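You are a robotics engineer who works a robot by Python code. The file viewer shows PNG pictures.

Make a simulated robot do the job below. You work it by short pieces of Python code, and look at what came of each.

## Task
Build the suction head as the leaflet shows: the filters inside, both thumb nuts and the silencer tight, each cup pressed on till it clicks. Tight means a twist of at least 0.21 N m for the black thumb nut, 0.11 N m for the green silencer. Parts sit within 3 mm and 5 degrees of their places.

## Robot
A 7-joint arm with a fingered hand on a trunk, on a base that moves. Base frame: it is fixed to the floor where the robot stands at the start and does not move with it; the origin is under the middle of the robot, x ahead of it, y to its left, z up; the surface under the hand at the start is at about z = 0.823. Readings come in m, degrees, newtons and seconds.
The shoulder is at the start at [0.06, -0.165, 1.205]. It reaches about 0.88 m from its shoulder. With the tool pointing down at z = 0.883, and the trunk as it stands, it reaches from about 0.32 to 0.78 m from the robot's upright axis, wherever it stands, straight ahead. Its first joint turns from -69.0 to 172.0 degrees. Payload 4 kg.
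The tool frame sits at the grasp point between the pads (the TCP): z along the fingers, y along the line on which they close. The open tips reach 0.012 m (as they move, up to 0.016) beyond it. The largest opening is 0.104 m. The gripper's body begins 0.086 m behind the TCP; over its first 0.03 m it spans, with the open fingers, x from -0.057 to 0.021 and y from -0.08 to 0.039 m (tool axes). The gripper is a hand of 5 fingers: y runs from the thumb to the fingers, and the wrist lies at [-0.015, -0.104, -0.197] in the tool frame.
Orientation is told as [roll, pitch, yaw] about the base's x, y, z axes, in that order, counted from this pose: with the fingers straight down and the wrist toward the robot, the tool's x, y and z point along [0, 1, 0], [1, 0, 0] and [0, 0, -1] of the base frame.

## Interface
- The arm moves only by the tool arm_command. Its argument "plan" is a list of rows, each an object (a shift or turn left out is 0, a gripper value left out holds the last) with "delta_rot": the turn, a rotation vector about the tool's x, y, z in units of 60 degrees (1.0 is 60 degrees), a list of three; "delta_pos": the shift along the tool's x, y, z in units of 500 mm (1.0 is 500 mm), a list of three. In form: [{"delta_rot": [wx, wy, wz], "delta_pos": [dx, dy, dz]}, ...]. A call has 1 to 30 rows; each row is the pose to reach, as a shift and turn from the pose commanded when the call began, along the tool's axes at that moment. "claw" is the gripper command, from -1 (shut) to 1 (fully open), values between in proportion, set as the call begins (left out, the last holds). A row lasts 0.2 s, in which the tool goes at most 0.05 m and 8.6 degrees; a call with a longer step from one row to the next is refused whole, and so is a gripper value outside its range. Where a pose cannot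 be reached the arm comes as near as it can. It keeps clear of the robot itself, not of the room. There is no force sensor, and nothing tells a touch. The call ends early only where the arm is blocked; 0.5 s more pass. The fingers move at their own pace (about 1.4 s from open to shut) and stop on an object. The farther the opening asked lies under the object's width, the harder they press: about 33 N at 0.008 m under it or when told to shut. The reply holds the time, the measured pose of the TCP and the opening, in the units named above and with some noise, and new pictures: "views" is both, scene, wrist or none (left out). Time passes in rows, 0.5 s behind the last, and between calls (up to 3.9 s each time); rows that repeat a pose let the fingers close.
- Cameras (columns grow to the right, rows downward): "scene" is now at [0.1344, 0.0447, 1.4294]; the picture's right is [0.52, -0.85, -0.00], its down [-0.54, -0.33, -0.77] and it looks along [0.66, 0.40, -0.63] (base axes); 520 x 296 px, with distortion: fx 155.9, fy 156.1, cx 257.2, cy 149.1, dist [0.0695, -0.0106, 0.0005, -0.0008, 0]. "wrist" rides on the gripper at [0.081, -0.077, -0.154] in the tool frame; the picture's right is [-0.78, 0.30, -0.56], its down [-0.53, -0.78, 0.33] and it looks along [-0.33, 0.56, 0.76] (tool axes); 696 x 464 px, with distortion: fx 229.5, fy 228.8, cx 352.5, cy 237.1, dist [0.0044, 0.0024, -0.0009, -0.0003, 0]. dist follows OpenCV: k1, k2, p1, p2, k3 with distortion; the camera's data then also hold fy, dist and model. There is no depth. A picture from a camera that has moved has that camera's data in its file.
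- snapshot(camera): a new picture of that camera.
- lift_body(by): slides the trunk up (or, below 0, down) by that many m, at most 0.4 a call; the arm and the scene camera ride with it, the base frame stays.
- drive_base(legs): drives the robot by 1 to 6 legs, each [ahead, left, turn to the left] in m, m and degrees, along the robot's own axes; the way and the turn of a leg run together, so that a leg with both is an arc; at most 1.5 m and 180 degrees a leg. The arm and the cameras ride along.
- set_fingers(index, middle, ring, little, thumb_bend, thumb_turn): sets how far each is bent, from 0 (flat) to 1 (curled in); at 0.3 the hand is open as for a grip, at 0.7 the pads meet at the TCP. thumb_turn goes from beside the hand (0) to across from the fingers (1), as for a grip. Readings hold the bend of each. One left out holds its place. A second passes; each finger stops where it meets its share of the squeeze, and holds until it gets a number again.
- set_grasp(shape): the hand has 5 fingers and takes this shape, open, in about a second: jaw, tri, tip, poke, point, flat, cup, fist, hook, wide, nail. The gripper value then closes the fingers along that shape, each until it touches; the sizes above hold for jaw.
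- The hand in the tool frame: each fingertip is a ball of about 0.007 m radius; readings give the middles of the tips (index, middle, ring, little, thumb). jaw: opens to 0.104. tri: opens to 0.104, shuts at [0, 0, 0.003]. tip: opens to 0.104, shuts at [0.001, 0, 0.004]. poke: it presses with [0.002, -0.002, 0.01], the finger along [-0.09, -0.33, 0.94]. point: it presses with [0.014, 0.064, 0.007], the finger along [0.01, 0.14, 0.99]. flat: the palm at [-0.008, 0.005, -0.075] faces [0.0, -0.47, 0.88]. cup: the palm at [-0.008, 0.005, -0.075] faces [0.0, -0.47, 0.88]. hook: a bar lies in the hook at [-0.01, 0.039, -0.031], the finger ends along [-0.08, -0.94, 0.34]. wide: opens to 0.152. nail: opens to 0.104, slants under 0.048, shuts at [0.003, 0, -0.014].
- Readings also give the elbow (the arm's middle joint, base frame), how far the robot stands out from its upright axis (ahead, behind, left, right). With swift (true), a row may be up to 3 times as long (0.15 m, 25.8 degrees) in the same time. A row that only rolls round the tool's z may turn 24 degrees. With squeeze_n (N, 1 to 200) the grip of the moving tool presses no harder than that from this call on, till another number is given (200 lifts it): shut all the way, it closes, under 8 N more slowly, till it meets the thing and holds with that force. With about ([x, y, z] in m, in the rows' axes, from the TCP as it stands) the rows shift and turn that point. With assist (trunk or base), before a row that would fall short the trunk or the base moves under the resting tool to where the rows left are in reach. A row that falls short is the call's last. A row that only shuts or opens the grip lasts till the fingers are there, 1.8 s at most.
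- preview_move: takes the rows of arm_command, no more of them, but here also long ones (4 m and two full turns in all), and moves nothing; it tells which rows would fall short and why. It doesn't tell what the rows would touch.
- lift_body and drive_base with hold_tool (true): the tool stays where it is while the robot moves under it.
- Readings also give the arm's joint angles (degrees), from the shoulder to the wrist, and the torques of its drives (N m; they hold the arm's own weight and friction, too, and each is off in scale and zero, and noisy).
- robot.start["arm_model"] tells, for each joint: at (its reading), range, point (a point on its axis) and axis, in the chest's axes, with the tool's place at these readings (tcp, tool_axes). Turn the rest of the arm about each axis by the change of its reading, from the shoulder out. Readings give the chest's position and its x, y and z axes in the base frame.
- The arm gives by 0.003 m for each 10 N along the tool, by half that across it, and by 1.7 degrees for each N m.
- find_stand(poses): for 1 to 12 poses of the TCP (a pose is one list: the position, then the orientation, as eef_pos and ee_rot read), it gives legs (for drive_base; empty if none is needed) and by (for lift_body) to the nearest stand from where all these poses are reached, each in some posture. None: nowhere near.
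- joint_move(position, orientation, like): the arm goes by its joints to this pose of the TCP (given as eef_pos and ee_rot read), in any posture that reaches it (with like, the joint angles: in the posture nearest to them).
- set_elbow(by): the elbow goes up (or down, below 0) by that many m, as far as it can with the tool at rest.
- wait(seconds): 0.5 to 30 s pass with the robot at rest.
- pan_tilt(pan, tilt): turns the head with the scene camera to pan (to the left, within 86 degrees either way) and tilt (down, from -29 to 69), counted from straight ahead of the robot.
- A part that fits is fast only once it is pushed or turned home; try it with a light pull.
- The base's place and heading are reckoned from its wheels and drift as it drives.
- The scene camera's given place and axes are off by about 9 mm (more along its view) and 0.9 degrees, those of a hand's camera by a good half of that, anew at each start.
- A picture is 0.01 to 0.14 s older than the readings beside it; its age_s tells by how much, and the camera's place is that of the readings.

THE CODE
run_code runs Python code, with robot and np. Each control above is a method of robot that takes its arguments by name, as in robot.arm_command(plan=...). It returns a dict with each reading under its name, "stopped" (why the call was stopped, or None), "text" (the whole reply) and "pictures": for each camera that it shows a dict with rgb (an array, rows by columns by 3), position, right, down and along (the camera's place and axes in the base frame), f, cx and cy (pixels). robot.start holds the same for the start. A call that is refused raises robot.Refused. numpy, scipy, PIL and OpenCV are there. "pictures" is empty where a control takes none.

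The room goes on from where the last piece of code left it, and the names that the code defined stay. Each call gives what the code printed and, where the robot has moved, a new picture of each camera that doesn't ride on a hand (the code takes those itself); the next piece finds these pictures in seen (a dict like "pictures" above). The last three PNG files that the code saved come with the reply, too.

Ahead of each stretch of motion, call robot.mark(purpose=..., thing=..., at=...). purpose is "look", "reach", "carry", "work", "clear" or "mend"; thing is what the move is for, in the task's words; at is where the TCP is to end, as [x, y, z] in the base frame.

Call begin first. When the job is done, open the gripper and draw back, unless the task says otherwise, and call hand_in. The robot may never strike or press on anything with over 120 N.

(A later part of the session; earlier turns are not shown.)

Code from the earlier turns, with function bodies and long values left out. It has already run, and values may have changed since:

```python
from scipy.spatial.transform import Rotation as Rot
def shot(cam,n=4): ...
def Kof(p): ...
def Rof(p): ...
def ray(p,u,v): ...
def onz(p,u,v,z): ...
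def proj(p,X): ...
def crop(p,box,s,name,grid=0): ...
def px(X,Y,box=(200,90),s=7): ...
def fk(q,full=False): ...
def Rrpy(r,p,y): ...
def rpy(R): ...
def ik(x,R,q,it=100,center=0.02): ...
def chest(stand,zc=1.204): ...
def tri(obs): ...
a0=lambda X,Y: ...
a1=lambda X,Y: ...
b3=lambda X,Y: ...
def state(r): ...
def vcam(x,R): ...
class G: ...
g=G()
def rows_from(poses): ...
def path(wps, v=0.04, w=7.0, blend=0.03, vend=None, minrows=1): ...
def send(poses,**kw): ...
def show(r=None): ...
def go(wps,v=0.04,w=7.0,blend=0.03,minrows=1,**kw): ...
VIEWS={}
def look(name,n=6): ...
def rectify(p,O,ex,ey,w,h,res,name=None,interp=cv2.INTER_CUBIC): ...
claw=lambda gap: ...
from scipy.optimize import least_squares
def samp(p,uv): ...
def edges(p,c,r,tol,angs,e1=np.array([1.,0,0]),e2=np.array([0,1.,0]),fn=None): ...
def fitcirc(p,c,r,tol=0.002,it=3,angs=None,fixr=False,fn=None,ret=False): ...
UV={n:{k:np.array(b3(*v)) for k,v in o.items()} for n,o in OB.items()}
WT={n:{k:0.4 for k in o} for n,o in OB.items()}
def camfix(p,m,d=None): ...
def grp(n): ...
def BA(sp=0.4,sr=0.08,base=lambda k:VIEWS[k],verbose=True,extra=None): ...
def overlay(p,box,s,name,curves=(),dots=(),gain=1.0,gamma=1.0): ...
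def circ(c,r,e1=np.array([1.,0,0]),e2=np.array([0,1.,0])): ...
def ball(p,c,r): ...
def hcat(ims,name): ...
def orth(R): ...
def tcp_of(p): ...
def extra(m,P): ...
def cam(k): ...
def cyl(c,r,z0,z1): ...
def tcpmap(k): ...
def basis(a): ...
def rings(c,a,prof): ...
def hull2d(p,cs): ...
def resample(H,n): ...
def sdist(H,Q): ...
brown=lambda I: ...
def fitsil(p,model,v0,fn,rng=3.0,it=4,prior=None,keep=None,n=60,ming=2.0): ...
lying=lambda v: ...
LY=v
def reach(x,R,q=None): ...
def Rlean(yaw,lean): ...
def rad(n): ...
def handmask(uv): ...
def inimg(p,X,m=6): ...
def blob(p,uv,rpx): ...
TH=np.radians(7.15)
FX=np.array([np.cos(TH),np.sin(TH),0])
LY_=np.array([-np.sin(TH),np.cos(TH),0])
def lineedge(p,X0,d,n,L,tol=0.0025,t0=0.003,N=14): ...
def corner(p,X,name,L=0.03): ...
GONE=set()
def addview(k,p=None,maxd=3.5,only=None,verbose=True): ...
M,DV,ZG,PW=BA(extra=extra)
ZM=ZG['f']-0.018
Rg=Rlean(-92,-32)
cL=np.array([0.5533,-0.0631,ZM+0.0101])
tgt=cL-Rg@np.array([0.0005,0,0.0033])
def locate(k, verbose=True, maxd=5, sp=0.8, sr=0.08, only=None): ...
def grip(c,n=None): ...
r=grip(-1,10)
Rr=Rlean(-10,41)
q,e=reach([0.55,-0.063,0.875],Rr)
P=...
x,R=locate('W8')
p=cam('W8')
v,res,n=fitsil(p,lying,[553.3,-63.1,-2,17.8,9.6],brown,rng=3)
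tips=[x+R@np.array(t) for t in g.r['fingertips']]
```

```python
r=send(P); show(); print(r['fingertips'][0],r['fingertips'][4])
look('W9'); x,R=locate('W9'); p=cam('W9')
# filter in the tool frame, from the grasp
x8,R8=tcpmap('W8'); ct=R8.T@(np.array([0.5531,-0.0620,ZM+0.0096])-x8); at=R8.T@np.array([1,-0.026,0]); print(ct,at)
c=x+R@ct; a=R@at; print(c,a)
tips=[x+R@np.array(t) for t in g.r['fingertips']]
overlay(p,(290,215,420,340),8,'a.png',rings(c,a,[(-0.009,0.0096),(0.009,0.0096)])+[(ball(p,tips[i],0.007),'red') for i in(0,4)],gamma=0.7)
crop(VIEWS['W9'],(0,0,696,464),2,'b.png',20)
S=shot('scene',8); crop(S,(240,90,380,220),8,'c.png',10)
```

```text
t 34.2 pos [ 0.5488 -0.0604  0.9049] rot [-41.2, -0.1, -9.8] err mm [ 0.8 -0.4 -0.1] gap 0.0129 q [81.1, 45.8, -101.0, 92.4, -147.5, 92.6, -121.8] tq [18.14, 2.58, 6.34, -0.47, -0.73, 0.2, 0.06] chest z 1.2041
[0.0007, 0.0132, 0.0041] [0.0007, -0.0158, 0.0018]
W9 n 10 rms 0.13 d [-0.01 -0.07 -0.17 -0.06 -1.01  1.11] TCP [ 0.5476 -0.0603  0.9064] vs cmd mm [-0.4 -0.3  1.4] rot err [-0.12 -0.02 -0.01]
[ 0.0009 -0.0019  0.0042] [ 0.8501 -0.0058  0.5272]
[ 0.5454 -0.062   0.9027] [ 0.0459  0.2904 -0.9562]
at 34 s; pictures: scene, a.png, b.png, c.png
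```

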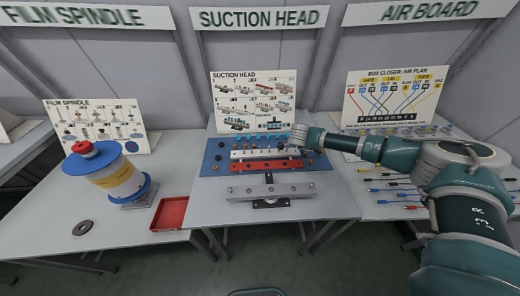

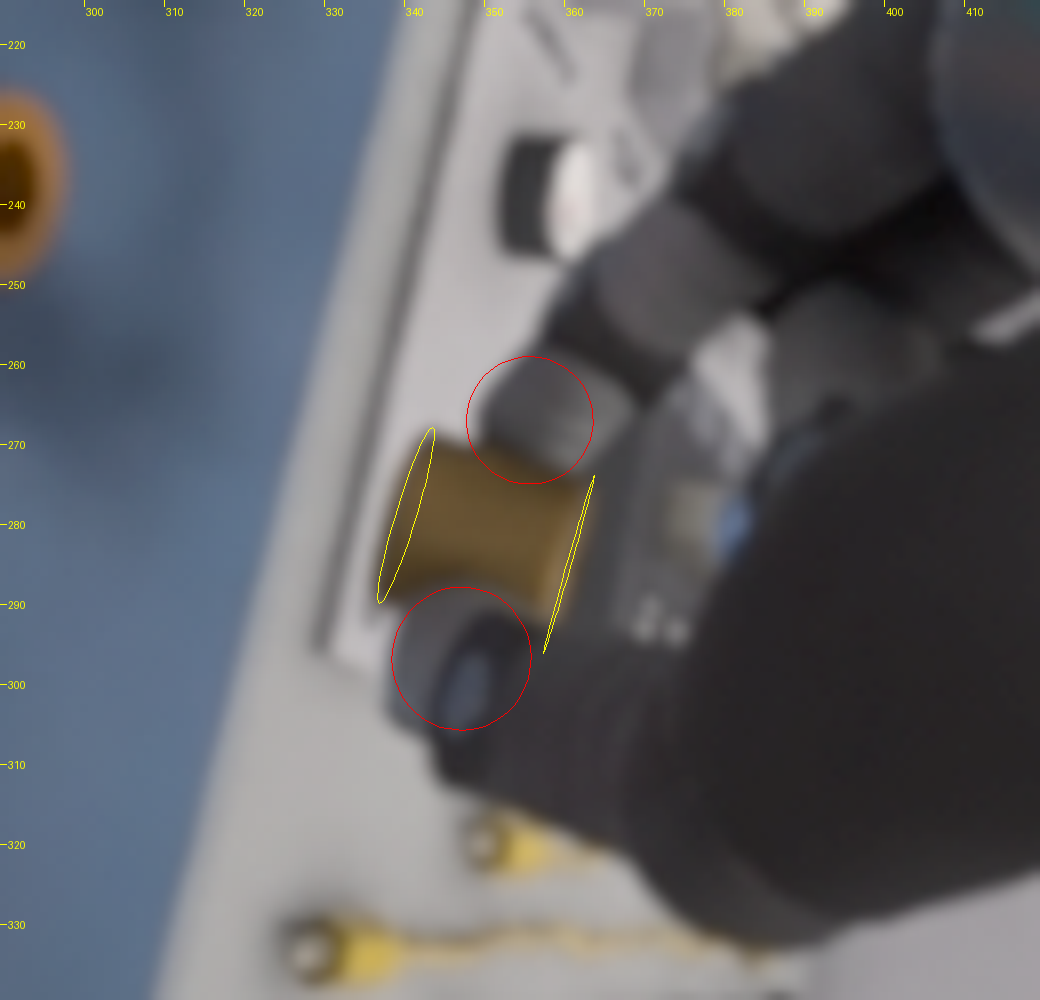

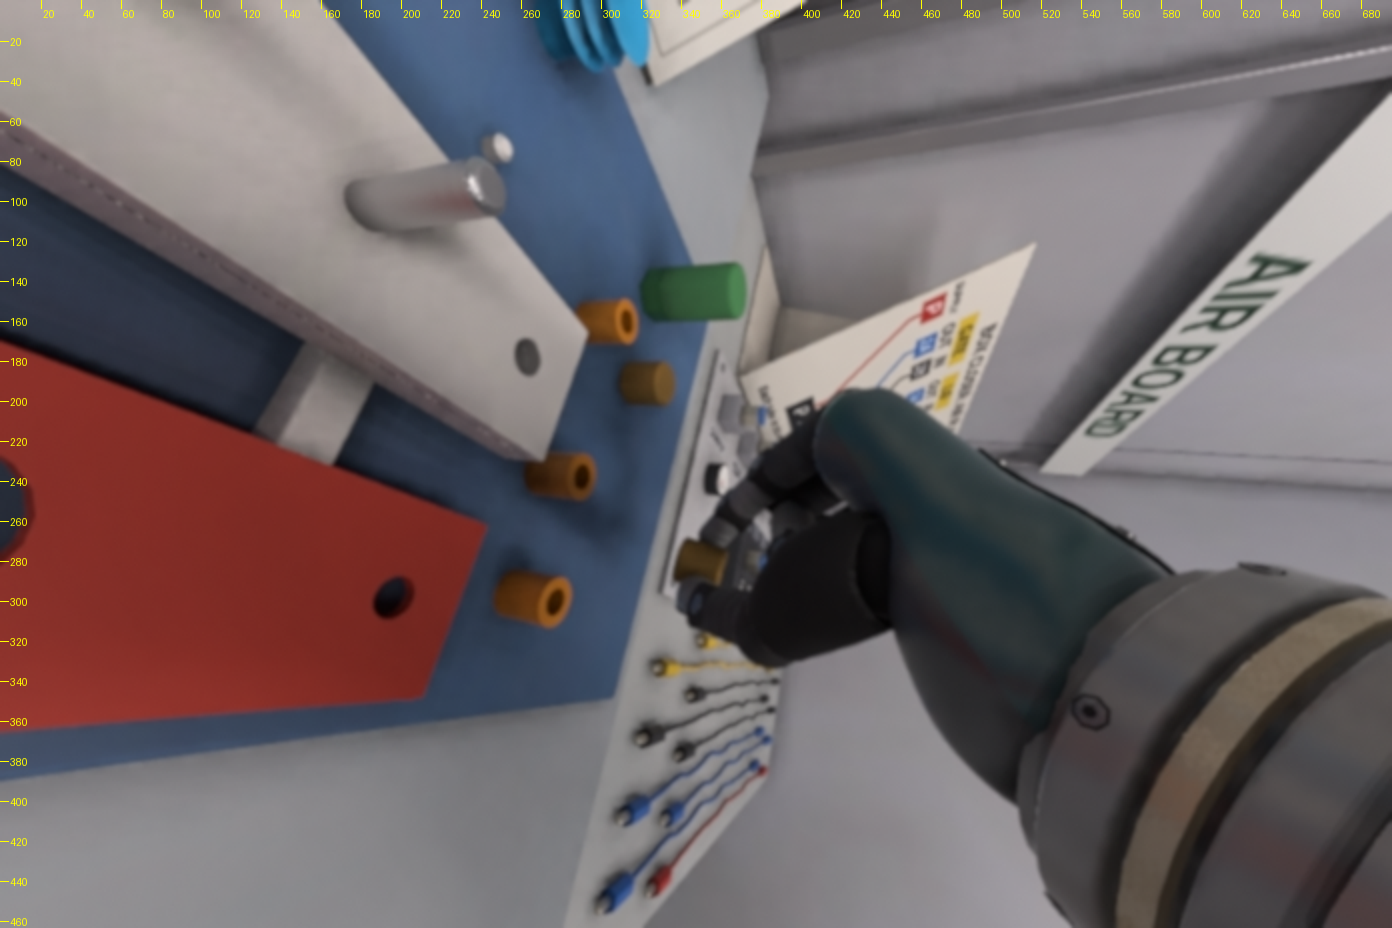

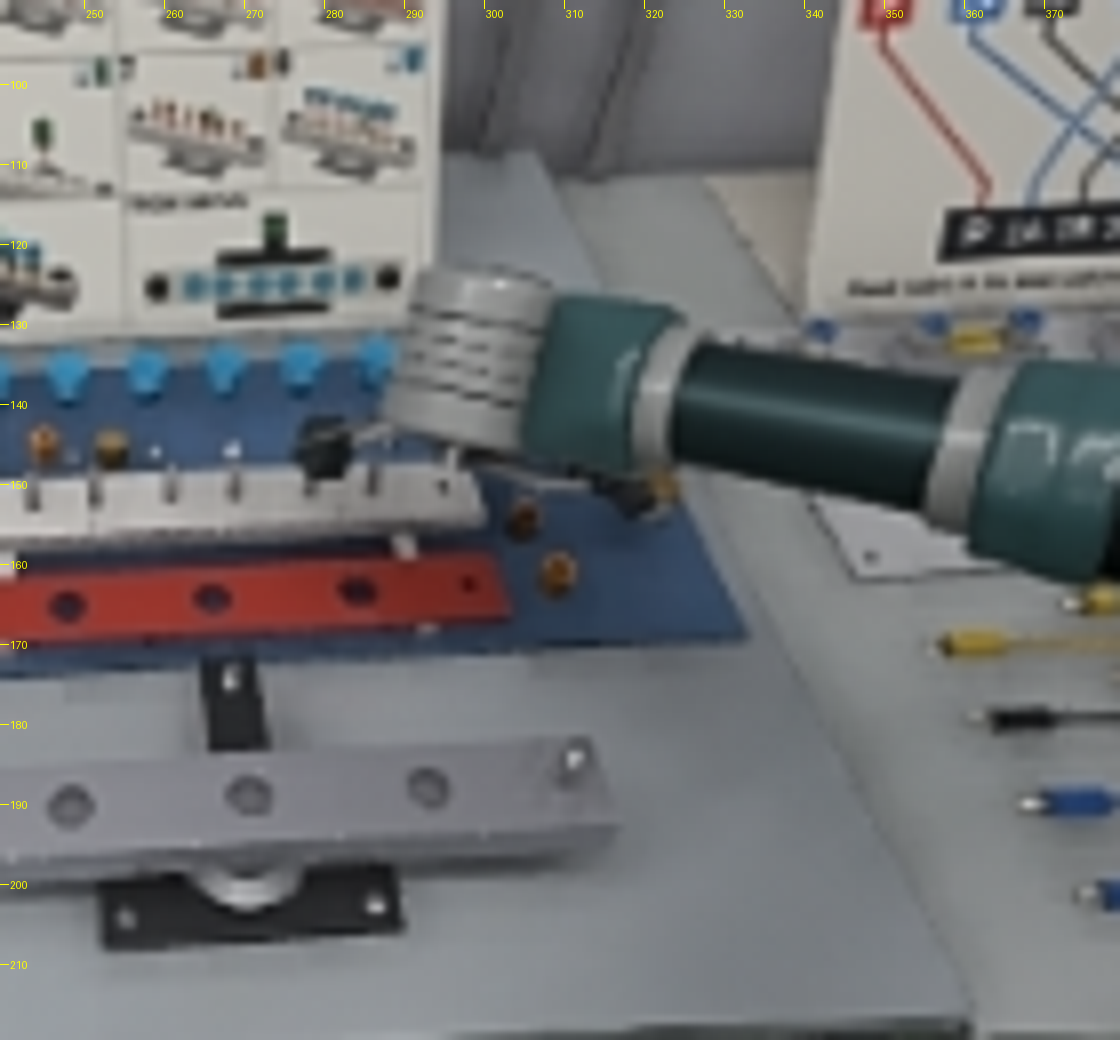

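```python
g.x=(x+g.x)/2
r=go([(g.x+[0,0,-0.0316],g.R)],v=0.005)
r=grip(claw(0.038))
look('W10'); x,R=locate('W10'); p=cam('W10')
def standing(h,r,z=None): return lambda v:rings([v[0]*1e-3,v[1]*1e-3,ZM if z is None else z],[0,0,1],[(0,r),(h,r)])
v,res,n=fitsil(p,standing(0.018,0.0096),[545,-63],brown,rng=4); print(v,res,n)
overlay(p,(290,215,420,340),8,'a.png',standing(0.018,0.0096)(v),gamma=0.6)
```

```text
t 36.3 pos [ 0.5486 -0.0598  0.8734] rot [-41.1, -0.1, -9.8] err mm [ 0.8  0.3 -0.7] gap 0.013 q [78.2, 44.6, -102.1, 89.8, -149.2, 90.1, -119.6] tq [18.41, 2.75, 7.02, -0.12, -0.61, 0.26, 0.12] chest z 1.2041
grip t 38.0 gap 0.0388 tips [0.0004, 0.0262, 0.0045] [-0.0088, -0.0043, -0.0482] [-0.0003, -0.0273, 0.0028] tq [18.52, 2.45, 6.72, -0.33, -0.67, 0.31, 0.12]
W10 n 10 rms 0.24 d [-0.03 -0.04 -0.   -0.17 -0.06  0.21] TCP [ 0.5478 -0.0611  0.8747] vs cmd mm [ 0.  -0.9  0.6] rot err [-0.13 -0.07 -0.02]
[545.4899 -64.302 ] 0.30215792572461453 60
at 38 s; pictures: scene, a.png
```

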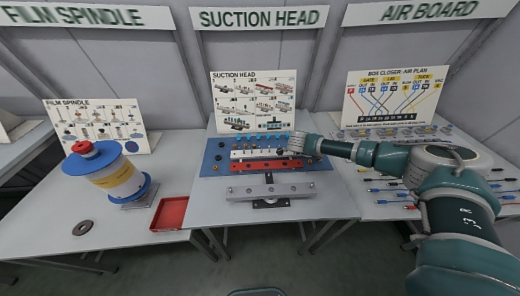

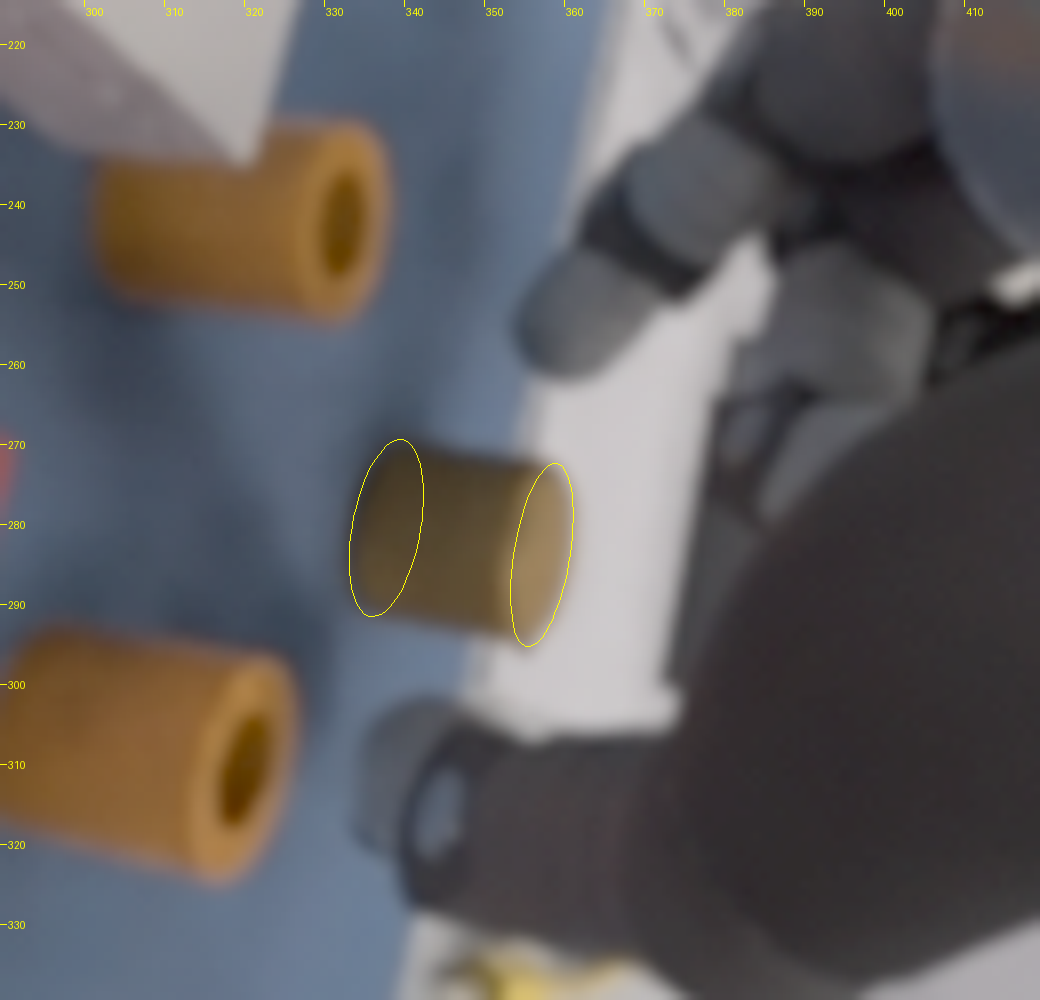

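```python
robot.mark(purpose='reach',thing='filter',at=[0.5468,-0.0645,0.8755])
R0=Rrpy(0,0,-10)
r=go([(np.array([0.547,-0.0625,0.880]),Rlean(-10,25)),(np.array([0.5468,-0.0643,0.8757]),R0)],v=0.005,w=4.5,blend=0.005)
look('W11'); x,R=locate('W11'); p=cam('W11')
v,res,n=fitsil(p,standing(0.018,0.0096),[545.5,-64.3],brown,rng=4); print(v,res,n)
tips=[x+R@np.array(t) for t in g.r['fingertips']]; print(R.T@(np.r_[v*1e-3,ZM]-x))
overlay(p,(290,215,420,340),8,'a.png',standing(0.018,0.0096)(v)+[(ball(p,tips[i],0.007),'red') for i in(0,4)],gamma=0.6)
```

```text
t 40.9 pos [ 0.5469 -0.0635  0.8756] rot [0.2, 0.0, -9.8] err mm [ 0.1  0.8 -0.1] gap 0.0389 q [73.4, 64.9, -90.3, 96.9, -133.6, 55.3, -114.5] tq [15.13, 3.9, 7.89, -0.3, -0.31, -0.5, 0.07] chest z 1.2054
W11 n 15 rms 0.11 d [-0.12 -0.02  0.03  0.54 -0.04  0.31] TCP [ 0.5466 -0.0642  0.8756] vs cmd mm [-0.2  0.1 -0.1] rot err [0.02 0.1  0.09]
[545.4826 -63.5983] 0.23473214347535531 60
[ 0.0004 -0.0012  0.0167]
at 41 s; pictures: scene, a.png
```

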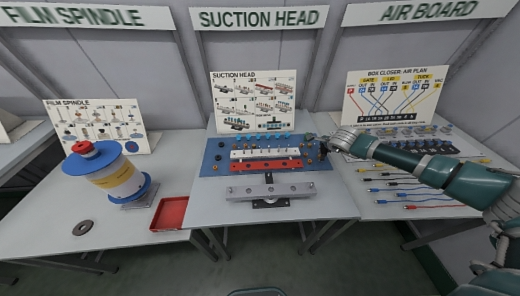

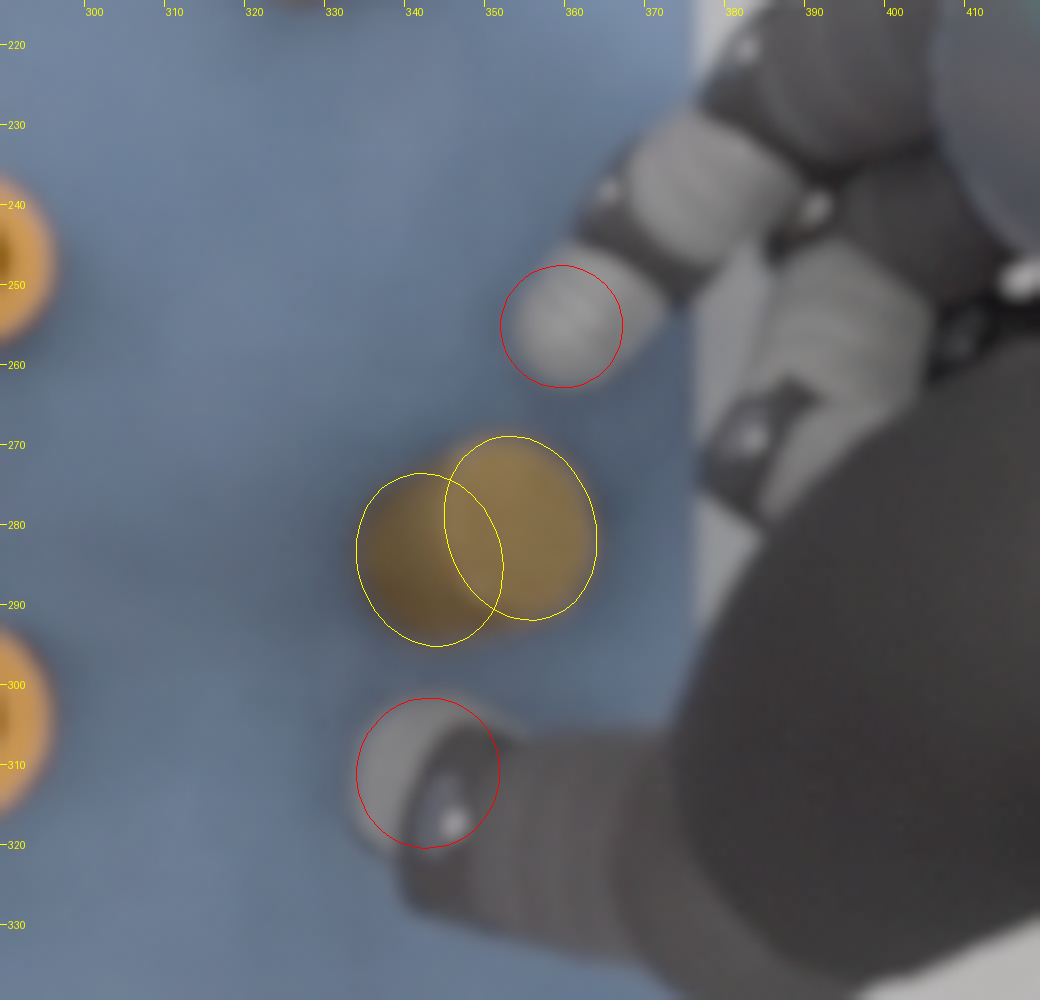

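```python
r=grip(-1,8)
look('W12'); x,R=locate('W12'); p=cam('W12')
tips=[x+R@np.array(t) for t in g.r['fingertips']]
f=fitcirc(p,np.r_[v*1e-3,ZM+0.018],0.0096,0.002); print(f, R.T@(f[0]-x))
overlay(p,(290,215,420,340),8,'a.png',standing(0.018,0.0096)(f[0][:2]*1e3)+[(ball(p,tips[i],0.007),'red') for i in(0,4)],gamma=0.6)
M,DV,ZG,PW=BA(sp=0.7,extra=extra); ZM=ZG['f']-0.018
print(np.linalg.norm(PW['gasL']-PW['gasR']),np.linalg.norm(PW['plL']-PW['plR']),np.linalg.norm(PW['gas3']-PW['gasR']))
p=cam('W1')
for z in (0.88,0.89,0.9,0.91,0.92):
    a=onz(p,*b3(92,990),z); b=onz(p,*b3(400,1084),z); print(z,a,b,np.linalg.norm(a-b),np.linalg.norm(onz(p,*b3(675,1097),z)-onz(p,*b3(598,1232),z)))
print(np.linalg.norm(PW['plFR']-PW['plNR']))
```

```text
grip t 42.8 gap 0.0161 tips [0.0016, 0.0164, 0.0039] [-0.0081, -0.0028, -0.0537] [0.0001, -0.014, 0.0027] tq [14.83, 4.02, 7.72, 0.39, -0.32, -0.46, 0.07]
W12 n 15 rms 0.1 d [ 0.02 -0.   -0.02  0.77  0.02  0.78] TCP [ 0.547  -0.0638  0.876 ] vs cmd mm [0.2 0.5 0.3] rot err [0.02 0.08 0.08]
(array([ 0.5477, -0.0638,  0.8769]), np.float64(0.009781906230233324), np.float64(0.16192473799688314), 48) [ 0.0001  0.0007 -0.0009]
cost 63.297555518394454 585 mount [ 0.2976  0.1476  0.4289 -2.4876  0.8547 -4.8794] sd [0.0798 0.069  0.0965 0.3468 0.3841 0.7557]
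{'W1': [-0.01, -0.02, -0.01, -0.2, -0.28, 0.12], 'W10': [-0.01, 0.01, 0.01, -0.24, 0.46, -0.11], 'W11': [-0.09, -0.03, 0.03, 0.34, 0.23, 0.11], 'W12': [0.05, -0.01, -0.01, 0.57, 0.28, 0.56], 'W2': [0.04, 0.04, 0.02, 0.18, 0.2, -0.19], 'W3': [0.05, 0.0, 0.01, -0.07, 0.88, -1.84], 'W4': [0.02, 0.0, 0.04, -0.02, -0.16, 0.75], 'W5': [0.03, 0.01, -0.0, -0.45, 1.48, -0.37], 'W6': [-0.04, 0.02, -0.01, -0.01, -0.21, -0.15], 'W7': [-0.03, 0.01, 0.01, 0.06, -0.98, -0.09], 'W8': [-0.03, 0.01, 0.02, 0.07, -1.56, -0.13], 'W9': [-0.0, -0.04, -0.14, -0.18, -0.47, 0.73]}
{'cup': (np.float64(0.8852), np.float64(0.81)), 'f': (np.float64(0.876), np.float64(0.85)), 'gas': (np.float64(0.8701), np.float64(0.7)), 'mat': (np.float64(0.8562), np.float64(0.9)), 'nut': (np.float64(0.8713), np.float64(1.24)), 'peg': (np.float64(0.862), np.float64(0.73)), 'pl': (np.float64(0.8808), np.float64(0.69)), 'sl': (np.float64(0.875), np.float64(0.69)), 'st': (np.float64(0.9066), np.float64(0.73))}
{'W1': 0.59, 'W10': 0.83, 'W11': 0.43, 'W12': 0.31, 'W2': 0.48, 'W3': 0.42, 'W4': 0.26, 'W5': 0.26, 'W6': 0.46, 'W7': 0.21, 'W8': 0.21, 'W9': 0.54}
0.2824914824913949 0.28244293714346047 0.06164101092234042
0.88 [0.3364 0.1712 0.88  ] [0.3474 0.0843 0.88  ] 0.08760200497699541 0.04784868829216848
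0.89 [0.3377 0.1681 0.89  ] [0.3485 0.0835 0.89  ] 0.0852362106774356 0.0465564786671405
0.9 [0.339 0.165 0.9  ] [0.3495 0.0828 0.9   ] 0.08287041637787577 0.04526426904211242
0.91 [0.3403 0.1619 0.91  ] [0.3505 0.0821 0.91  ] 0.08050462207831596 0.04397205941708439
0.92 [0.3416 0.1589 0.92  ] [0.3515 0.0813 0.92  ] 0.07813882777875616 0.042679849792056364
0.044018746184572556
at 43 s; pictures: scene, a.png
```

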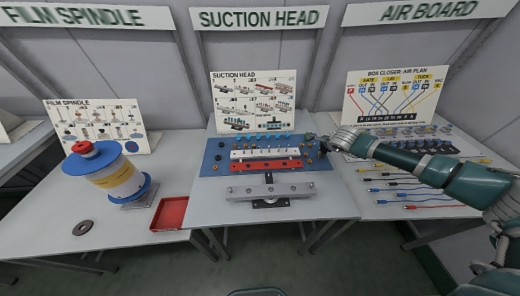

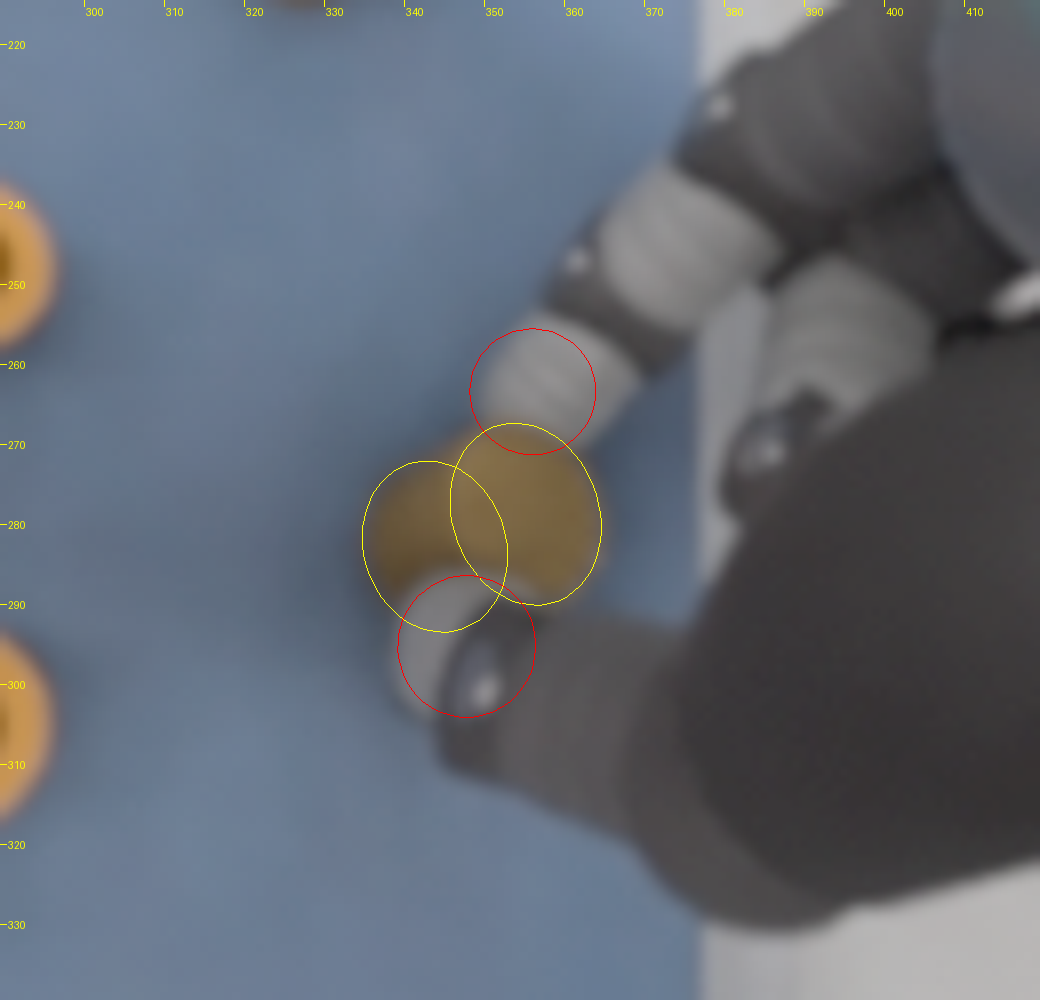

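```python
robot.mark(purpose='carry',thing='filter',at=[0.351,0.082,0.927])
R0=Rrpy(0,0,0)
r=go([(g.x+[-0.005,0.003,0.035],g.R),(np.array([0.45,0.02,0.985]),Rrpy(0,0,-5)),(np.array([0.365,0.075,0.985]),R0),(np.array([0.351,0.082,0.960]),R0)],v=0.035,blend=0.04)
look('W13'); x,R=locate('W13'); p=cam('W13'); print(r['fingertips'][0],r['fingertips'][4])
overlay(p,(0,0,696,464),3,'b.png',[],[X for n,X in PW.items() if inimg(p,X) is not None])
```

```text
t 45.4 pos [0.3508 0.0827 0.9595] rot [0.1, 0.2, 0.1] err mm [-0.2  0.7 -0.5] gap 0.0161 q [77.4, 65.7, -88.2, 142.2, -137.8, 85.0, -93.8] tq [11.24, 2.26, 5.55, 0.2, -0.51, -0.22, 0.03] chest z 1.2048
W13 n 18 rms 0.21 d [ 0.05 -0.18 -0.02  1.65 -0.65  0.77] TCP [0.351  0.0816 0.961 ] vs cmd mm [ 0.  -0.4  1. ] rot err [ 0.12  0.15 -0.03]
[0.0016, 0.0164, 0.0039] [0.0001, -0.014, 0.0027]
at 45 s; pictures: scene
```

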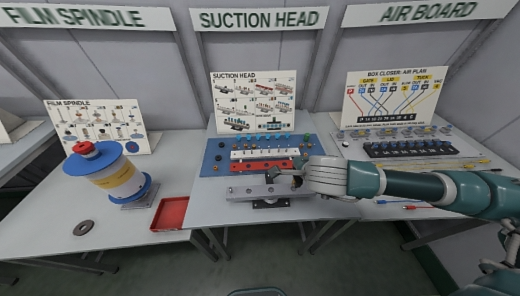

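View /workdir/runs/start0/b.png

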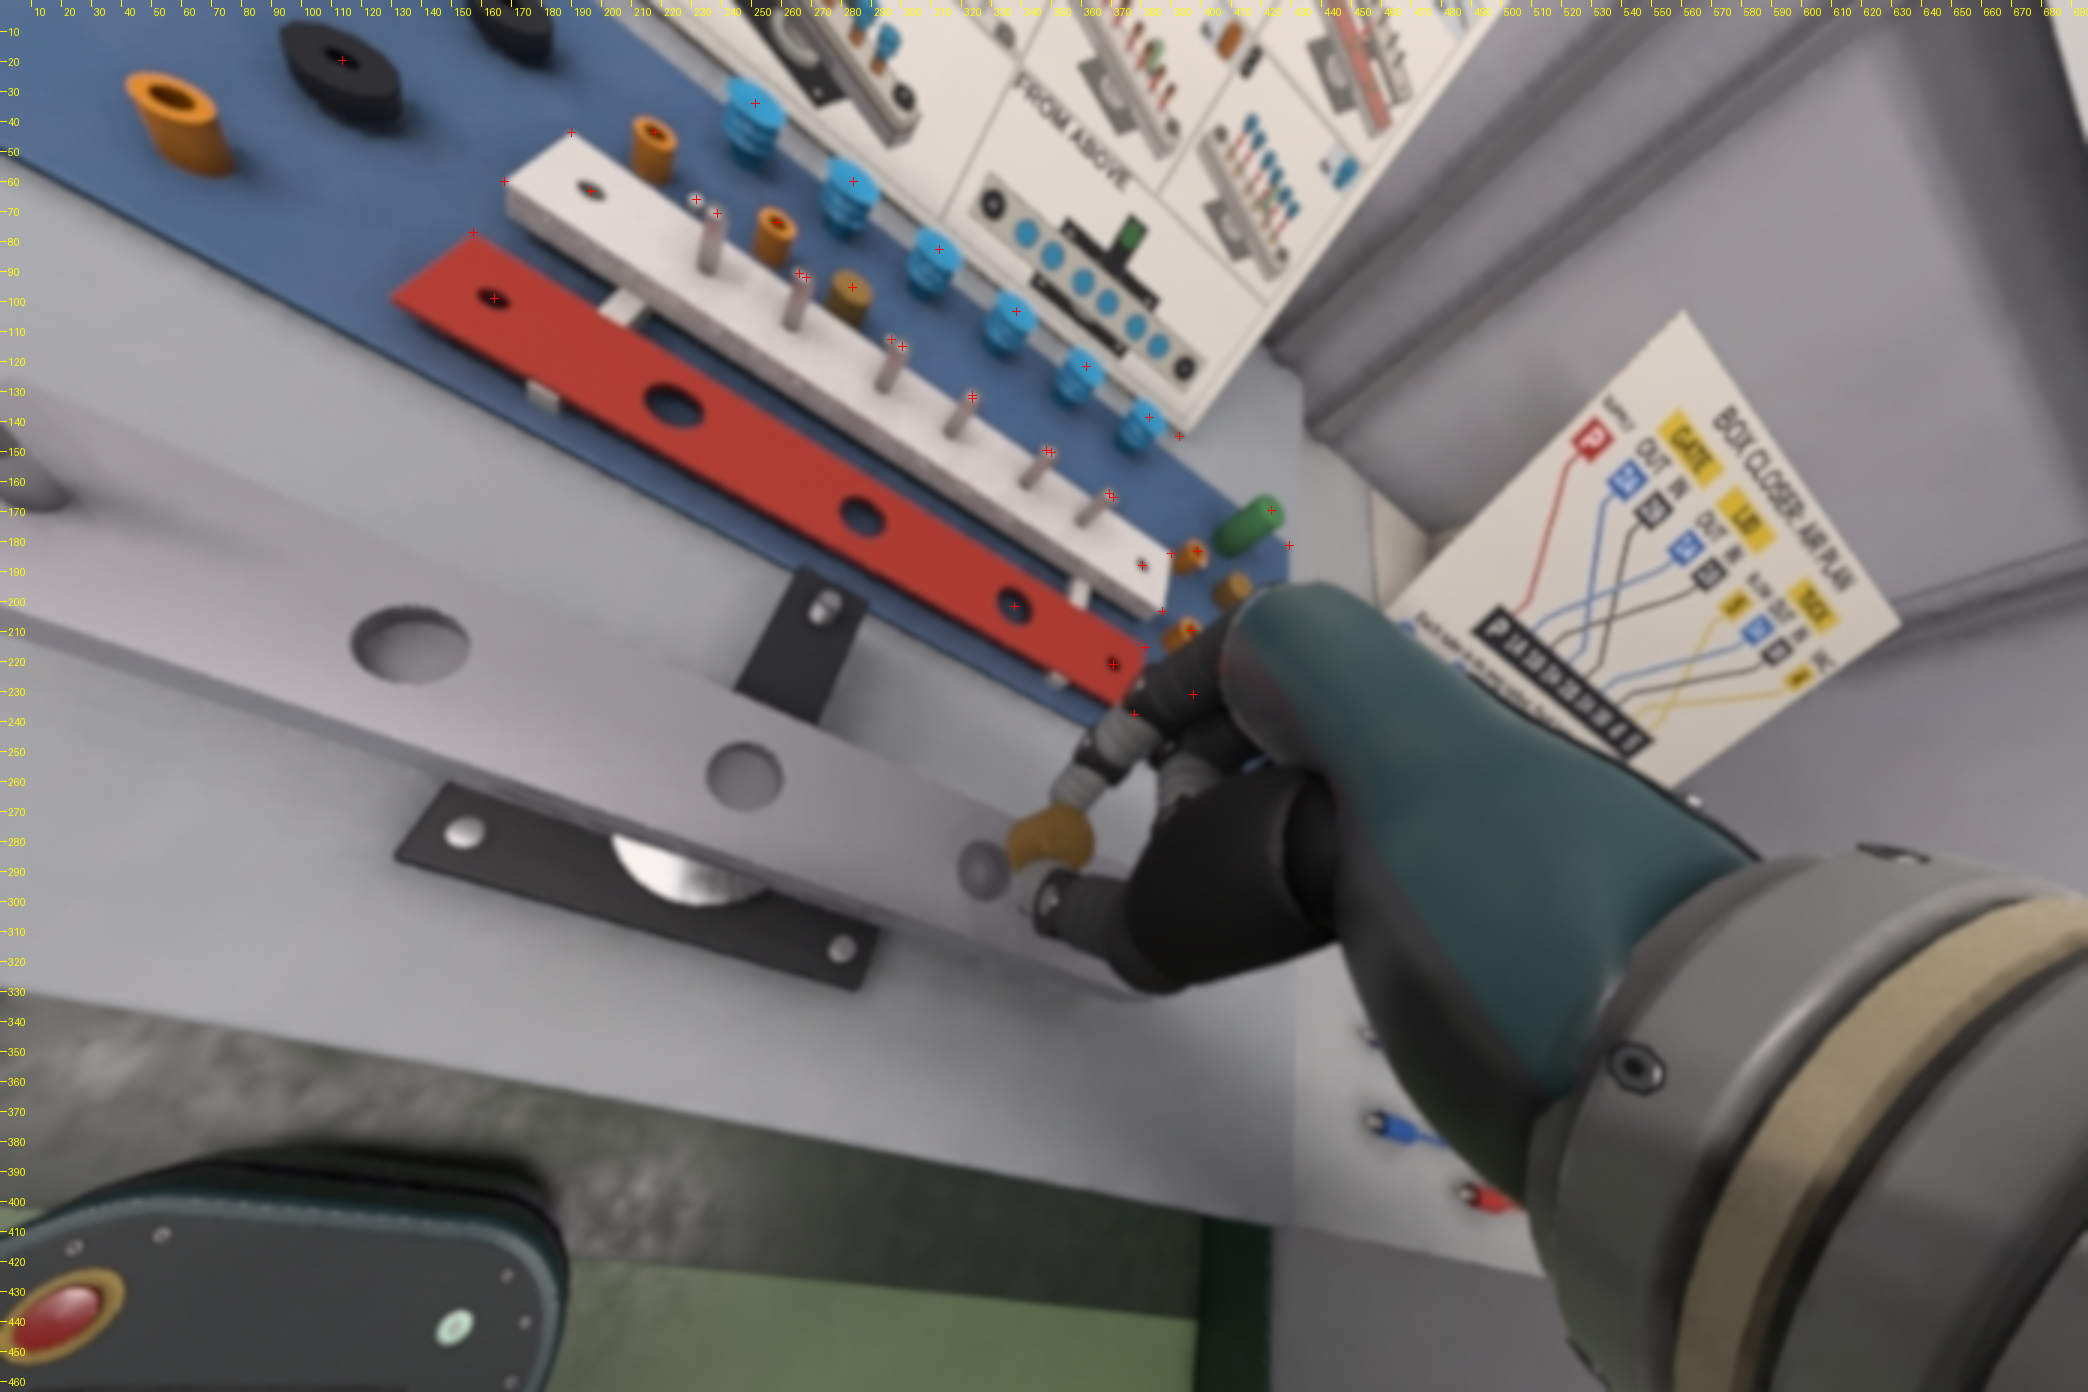

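```python
def newpt(n,obs,z=None,w=0.4):
    UV[n]={k:np.array(b3(*v)) for k,v in obs.items()}; WT[n]={k:w for k in obs}
    if z is None: PW[n],e=tri([(cam(k),v) for k,v in UV[n].items()]); print(n,PW[n],e)
    else: k=list(obs)[0]; PW[n]=onz(cam(k),*UV[n][k],z); print(n,PW[n])
newpt('well2',dict(W1=(92,990),W13=(744,776))); newpt('well3',dict(W1=(400,1084),W13=(985,870))); newpt('well1',dict(W13=(410,645)),PW['well2'][2])
newpt('gas1',dict(W1=(281,576),W13=(673,405))); newpt('gas2',dict(W1=(485,681),W13=(862,515)))
newpt('sl6',dict(W13=(171,97)),ZG['sl']); newpt('gasNL',dict(W13=(390,295)),ZG['gas'])
def grp(n):
    if n.startswith('well') or n.startswith('body'): return 'body'
    if n.startswith('stud'): return 'stud'
    for k in('cup','peg','mat','gas','nut','st','sl','pl'):
        if n.startswith(k): return k
    if n in('f1','f2','f3'): return 'f'
for k in('W1','W13'):
    for n in('well1','well2','well3'):
        if inimg(cam(k),PW[n]) is not None: print(k,n,fitcirc(cam(k),PW[n],0.011,0.003))
    addview(k,only=('well1','well2','well3','gas1','gas2','sl6','gasNL'))
for n in ('peg1','peg2','peg3','peg4','peg5','peg6'): UV[n].pop('W13',None)
M,DV,ZG,PW=BA(sp=0.7,extra=extra); ZM=ZG['f']-0.018
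for n in('well1','well2','well3','gas1','gas2','gas3','gasL','gasR'): print(n,PW[n])
p=cam('W13'); x,R=tcpmap('W13'); print(x)
x12,R12=tcpmap('W12'); hb=(R12.T@(np.array([0.5477,-0.0638,ZM])-x12))[2]; print('bottom in tool z',hb)
def held(prof,hb,x,R): return lambda v:rings(x+R@np.array([v[0]*1e-3,v[1]*1e-3,hb]),-R@np.array([np.radians(v[2]),np.radians(v[3]),1]),prof)
FIL=[(0,0.0096),(0.018,0.0096)]
kp=lambda q,I: brown(I[:6]).mean()>25
v,res,n=fitsil(p,held(FIL,hb,x,R),[0,1,0,0],brown,rng=3,prior=[9,9,1,1],keep=lambda q,I:not(335<q[0]<362 and q[1]>284)); print(v,res,n)
overlay(p,(300,245,390,320),12,'a.png',held(FIL,hb,x,R)(v)+[(circ(PW['well3'],0.0108),'cyan')],gamma=0.7)
overlay(p,(100,190,280,290),6,'c.png',[(circ(PW[n],0.0108),'cyan') for n in('well1','well2')]+[(circ(PW[n]-[0,0,0.017],0.0108),'yellow') for n in('well1','well2')])
```

```text
well2 [0.3407 0.161  0.9129] [0.0, 0.0]
well3 [0.3507 0.0817 0.9136] [0.1, 0.1]
well1 [0.3307 0.2399 0.9129]
gas1 [0.4722 0.2578 0.8698] [0.1, 0.1]
gas2 [0.4819 0.1787 0.8706] [0.3, 0.3]
sl6 [0.4539 0.3988 0.875 ]
gasNL [0.4413 0.3336 0.8701]
W1 well2 (array([0.3408, 0.1602, 0.9129]), np.float64(0.010336845596180632), np.float64(0.14794246228007868), 48)
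W1 well3 (array([0.3509, 0.0813, 0.9136]), np.float64(0.010526220121598684), np.float64(0.20282364382621149), 48)
W1  well2[1.3 0.3] gas1[0.5 0.3] gas2[0.5 0.4]
W13 well1 (array([0.331 , 0.2395, 0.9129]), np.float64(0.01027181798351696), np.float64(0.04908977134088395), 48)
W13 well2 (array([0.3408, 0.1605, 0.9129]), np.float64(0.010262353447970813), np.float64(0.06222636629702079), 48)
W13 well3 (array([0.3504, 0.0817, 0.9136]), np.float64(0.010043410856563895), np.float64(0.08872191134067474), 48)
W13  well2[0.7 0.2] well3[-0.1  0.3] well1[1. 0.] gas1[0.5 0.2] gas2[0.3 0.4] sl6[0.4 0.3]
cost 71.47284315994132 648 mount [ 0.3229  0.1476  0.4589 -2.4355  0.8397 -5.1537] sd [0.0759 0.0641 0.0889 0.3373 0.376  0.7656]
{'W1': [-0.03, -0.0, -0.01, -0.41, -0.21, 0.34], 'W10': [-0.0, 0.01, 0.0, -0.28, 0.48, -0.3], 'W11': [-0.1, -0.02, 0.03, 0.26, 0.22, -0.03], 'W12': [0.04, -0.01, -0.01, 0.48, 0.28, 0.41], 'W13': [0.05, -0.17, 0.0, 1.26, -0.52, 0.64], 'W2': [0.03, 0.04, 0.02, 0.12, 0.63, -0.09], 'W3': [0.04, 0.01, 0.01, -0.2, 0.89, -1.88], 'W4': [0.01, 0.01, 0.04, -0.13, -0.16, 0.62], 'W5': [0.02, 0.01, -0.0, -0.55, 1.47, -0.49], 'W6': [-0.03, 0.02, -0.01, -0.07, -0.19, -0.16], 'W7': [-0.02, 0.01, 0.02, 0.06, -0.97, -0.17], 'W8': [-0.03, 0.02, 0.03, 0.08, -1.55, -0.21], 'W9': [-0.0, -0.04, -0.16, -0.23, -0.45, 0.6]}
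{'body': (np.float64(0.9126), np.float64(0.87)), 'cup': (np.float64(0.8852), np.float64(0.81)), 'f': (np.float64(0.8758), np.float64(0.84)), 'gas': (np.float64(0.8699), np.float64(0.69)), 'mat': (np.float64(0.8559), np.float64(0.89)), 'nut': (np.float64(0.8711), np.float64(1.25)), 'peg': (np.float64(0.8619), np.float64(0.73)), 'pl': (np.float64(0.8806), np.float64(0.68)), 'sl': (np.float64(0.8748), np.float64(0.69)), 'st': (np.float64(0.9066), np.float64(0.73))}
{'W1': 0.58, 'W10': 0.85, 'W11': 0.44, 'W12': 0.31, 'W13': 0.38, 'W2': 0.49, 'W3': 0.43, 'W4': 0.26, 'W5': 0.26, 'W6': 0.45, 'W7': 0.21, 'W8': 0.22, 'W9': 0.54}
well1 [0.3307 0.24   0.9126]
well2 [0.3405 0.1607 0.9126]
well3 [0.3504 0.0816 0.9127]
gas1 [0.4721 0.2576 0.8698]
gas2 [0.4819 0.1785 0.8699]
gas3 [0.4917 0.0993 0.8698]
gasL [0.4645 0.3188 0.8699]
gasR [0.4994 0.038  0.8699]
[0.3506 0.0818 0.9609]
bottom in tool z 0.01776739769771389
[-0.9282  0.9653 -5.6615  1.6522] 0.16400083261476084 37
at 45 s; pictures: a.png, c.png
```

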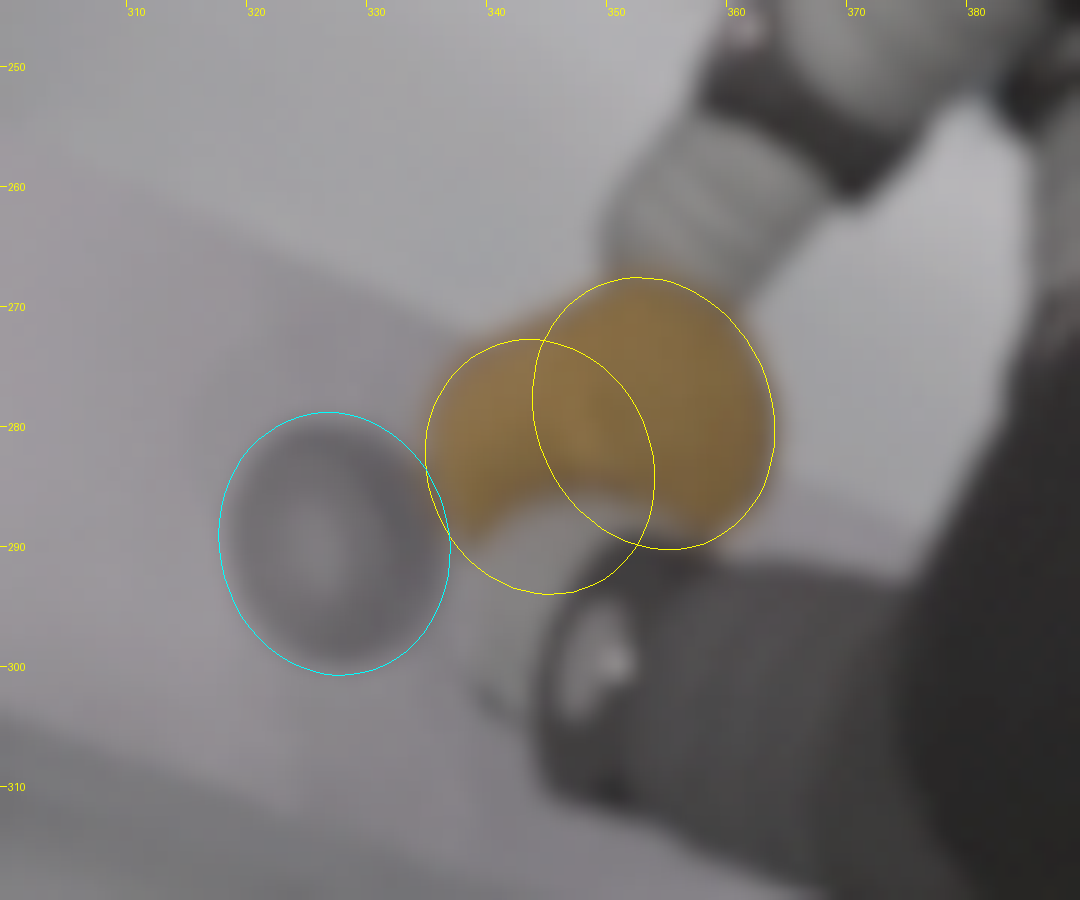

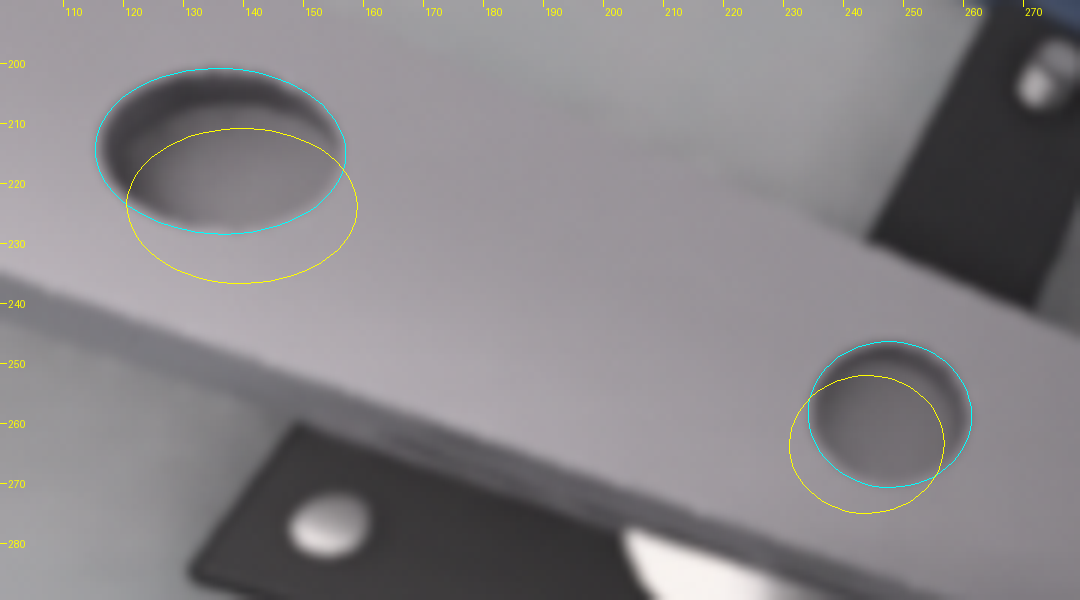

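```python
def edgepts(p,cs,fn,rng=2.5,n=60,ming=2.0,keep=None):
    P,N=resample(hull2d(p,cs),n); t=np.linspace(-rng,rng,25)
    I=samp(p,(P[:,None,:]+t[None,:,None]*N[:,None,:]).reshape(-1,2)).reshape(n,25,3); Gd=-np.gradient(fn(I),axis=1)/(t[1]-t[0]); Q=[]
    for i in range(n):
        j=np.argmax(Gd[i])
        if j in(0,24) or Gd[i,j]<ming: continue
        a,b,c=Gd[i,j-1:j+2]; q=P[i]+(t[j]+0.5*(a-c)/(a-2*b+c-1e-9)*(t[1]-t[0]))*N[i]
        if keep is None or keep(q,I[i]): Q.append(q)
    return np.array(Q)
def fitmulti(ks,model,v0,fn,it=3,rng=3.0,prior=None,keep=None):
    v=np.array(v0,float); v00=v.copy(); ps=[cam(k) if isinstance(k,str) else k for k in ks]
    for i in range(it):
        Qs=[edgepts(p,model(v),fn,rng,keep=keep) for p in ps]
        f=lambda v:np.concatenate([sdist(hull2d(p,model(v)),Q) for p,Q in zip(ps,Qs) if len(Q)]+[[] if prior is None else (v-v00)/np.array(prior)*0.3])
        s=least_squares(f,v,loss='cauchy',f_scale=0.4); v=s.x; rng=max(2,rng*0.75)
    return v,round(float(np.median(np.abs(s.fun))),3),[len(Q) for Q in Qs]
gen=lambda v:rings([v[0]*1e-3,v[1]*1e-3,0],[0,0,1],[(v[2]*1e-3,v[4]*1e-3),(v[3]*1e-3,v[4]*1e-3)])
print('f3',fitmulti(['W10','W11'],gen,[545.5,-63.6,858,876,9.6],brown))
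print('f2',fitmulti(['W3','W4','W5','W6','W7','W9','W10','W11'],gen,[*PW['f2'][:2]*1e3,858,876,9.6],brown),PW['f2'])
print('f1',fitmulti(['W1','W2','W13'],gen,[*PW['f1'][:2]*1e3,858,876,9.6],brown),PW['f1'])
for n,ks in(('sl4',['W3','W4','W5','W6','W9','W11']),('sl5',['W3','W4','W5','W9','W10','W11'])): print(n,fitmulti(ks,gen,[*PW[n][:2]*1e3,858,875,8.5],brown),PW[n])
green=lambda I:I[...,1]-0.5*(I[...,0]+I[...,2])
print('green',fitmulti(['W2','W3','W4','W6','W9','W10','W11','W13'],gen,[*PW['green'][:2]*1e3,858,899,12],green),PW['green'])
```

```text
f3 (array([545.4223, -63.4208, 858.373 , 876.0329,   9.4269]), 0.13, [60, 60])
f2 (array([614.8477, -28.2343, 858.2654, 875.8799,   9.4556]), 0.14, [60, 60, 60, 60, 60, 60, 60, 60]) [ 0.6145 -0.028   0.8758]
f1 (array([594.0229, 243.2465, 858.4322, 875.7728,   9.3727]), 0.09, [60, 60, 46]) [0.5934 0.2434 0.8758]
sl4 (array([551.9763,  -0.5344, 857.1702, 874.7595,   7.9043]), 0.177, [60, 60, 58, 60, 54, 60]) [ 0.5518 -0.0005  0.8748]
sl5 (array([511.8542, -12.0711, 857.0346, 875.0126,   7.8898]), 0.144, [60, 60, 60, 60, 60, 60]) [ 0.5118 -0.0119  0.8749]
green (array([661.7273, -19.4902, 858.6492, 901.1226,  11.7536]), 0.25, [60, 60, 60, 60, 60, 56, 60, 60]) [ 0.6621 -0.0197  0.9002]
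at 45 s; pictures: none, as the robot has not moved
```

```python
FIL=[(0,0.0094),(0.0177,0.0094)]
notthumb=lambda q,I:not(335<q[0]<363 and q[1]>283)
v,res,n=fitsil(p,held(FIL,hb,x,R),[0,1,0,0],brown,rng=3,prior=[9,9,0.7,0.7],keep=notthumb); print(v,res,n)
off=np.array([v[0],v[1],hb*1e3])*1e-3
g.x=x.copy()
r=go([(PW['well3']+[0,0,0.003]-R0@off,R0)],v=0.006)
look('W14'); x,R=locate('W14'); p=cam('W14')
v,res,n=fitsil(p,held(FIL,hb,x,R),v,brown,rng=3,prior=[9,9,0.7,0.7],keep=notthumb); print(v,res,n)
b=x+R@np.array([v[0]*1e-3,v[1]*1e-3,hb]); print('bottom-well mm',(b-PW['well3'])*1e3)
overlay(p,(310,245,390,320),12,'a.png',held(FIL,hb,x,R)(v)+[(circ(PW['well3'],0.0104),'cyan')],gamma=0.7)
```

```text
[-0.5812  0.9864 -3.0503 -0.0817] 0.11624960835035836 35
t 47.4 pos [0.3503 0.0835 0.9317] rot [0.1, 0.3, 0.1] err mm [ 0.9  1.3 -1.7] gap 0.0161 q [73.6, 65.2, -90.5, 140.9, -143.4, 82.9, -92.4] tq [11.38, 3.11, 6.02, 0.84, -0.54, -0.21, 0.07] chest z 1.2048
W14 n 18 rms 0.09 d [ 0.05 -0.02 -0.05  0.45  0.46  0.21] TCP [0.3504 0.0826 0.933 ] vs cmd mm [ 1.   0.3 -0.4] rot err [0.14 0.2  0.02]
[-0.7724  1.205  -3.2606 -0.0522] 0.08602576001783291 35
bottom-well mm [1.1356 0.1797 2.5939]
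at 47 s; pictures: scene, a.png
```

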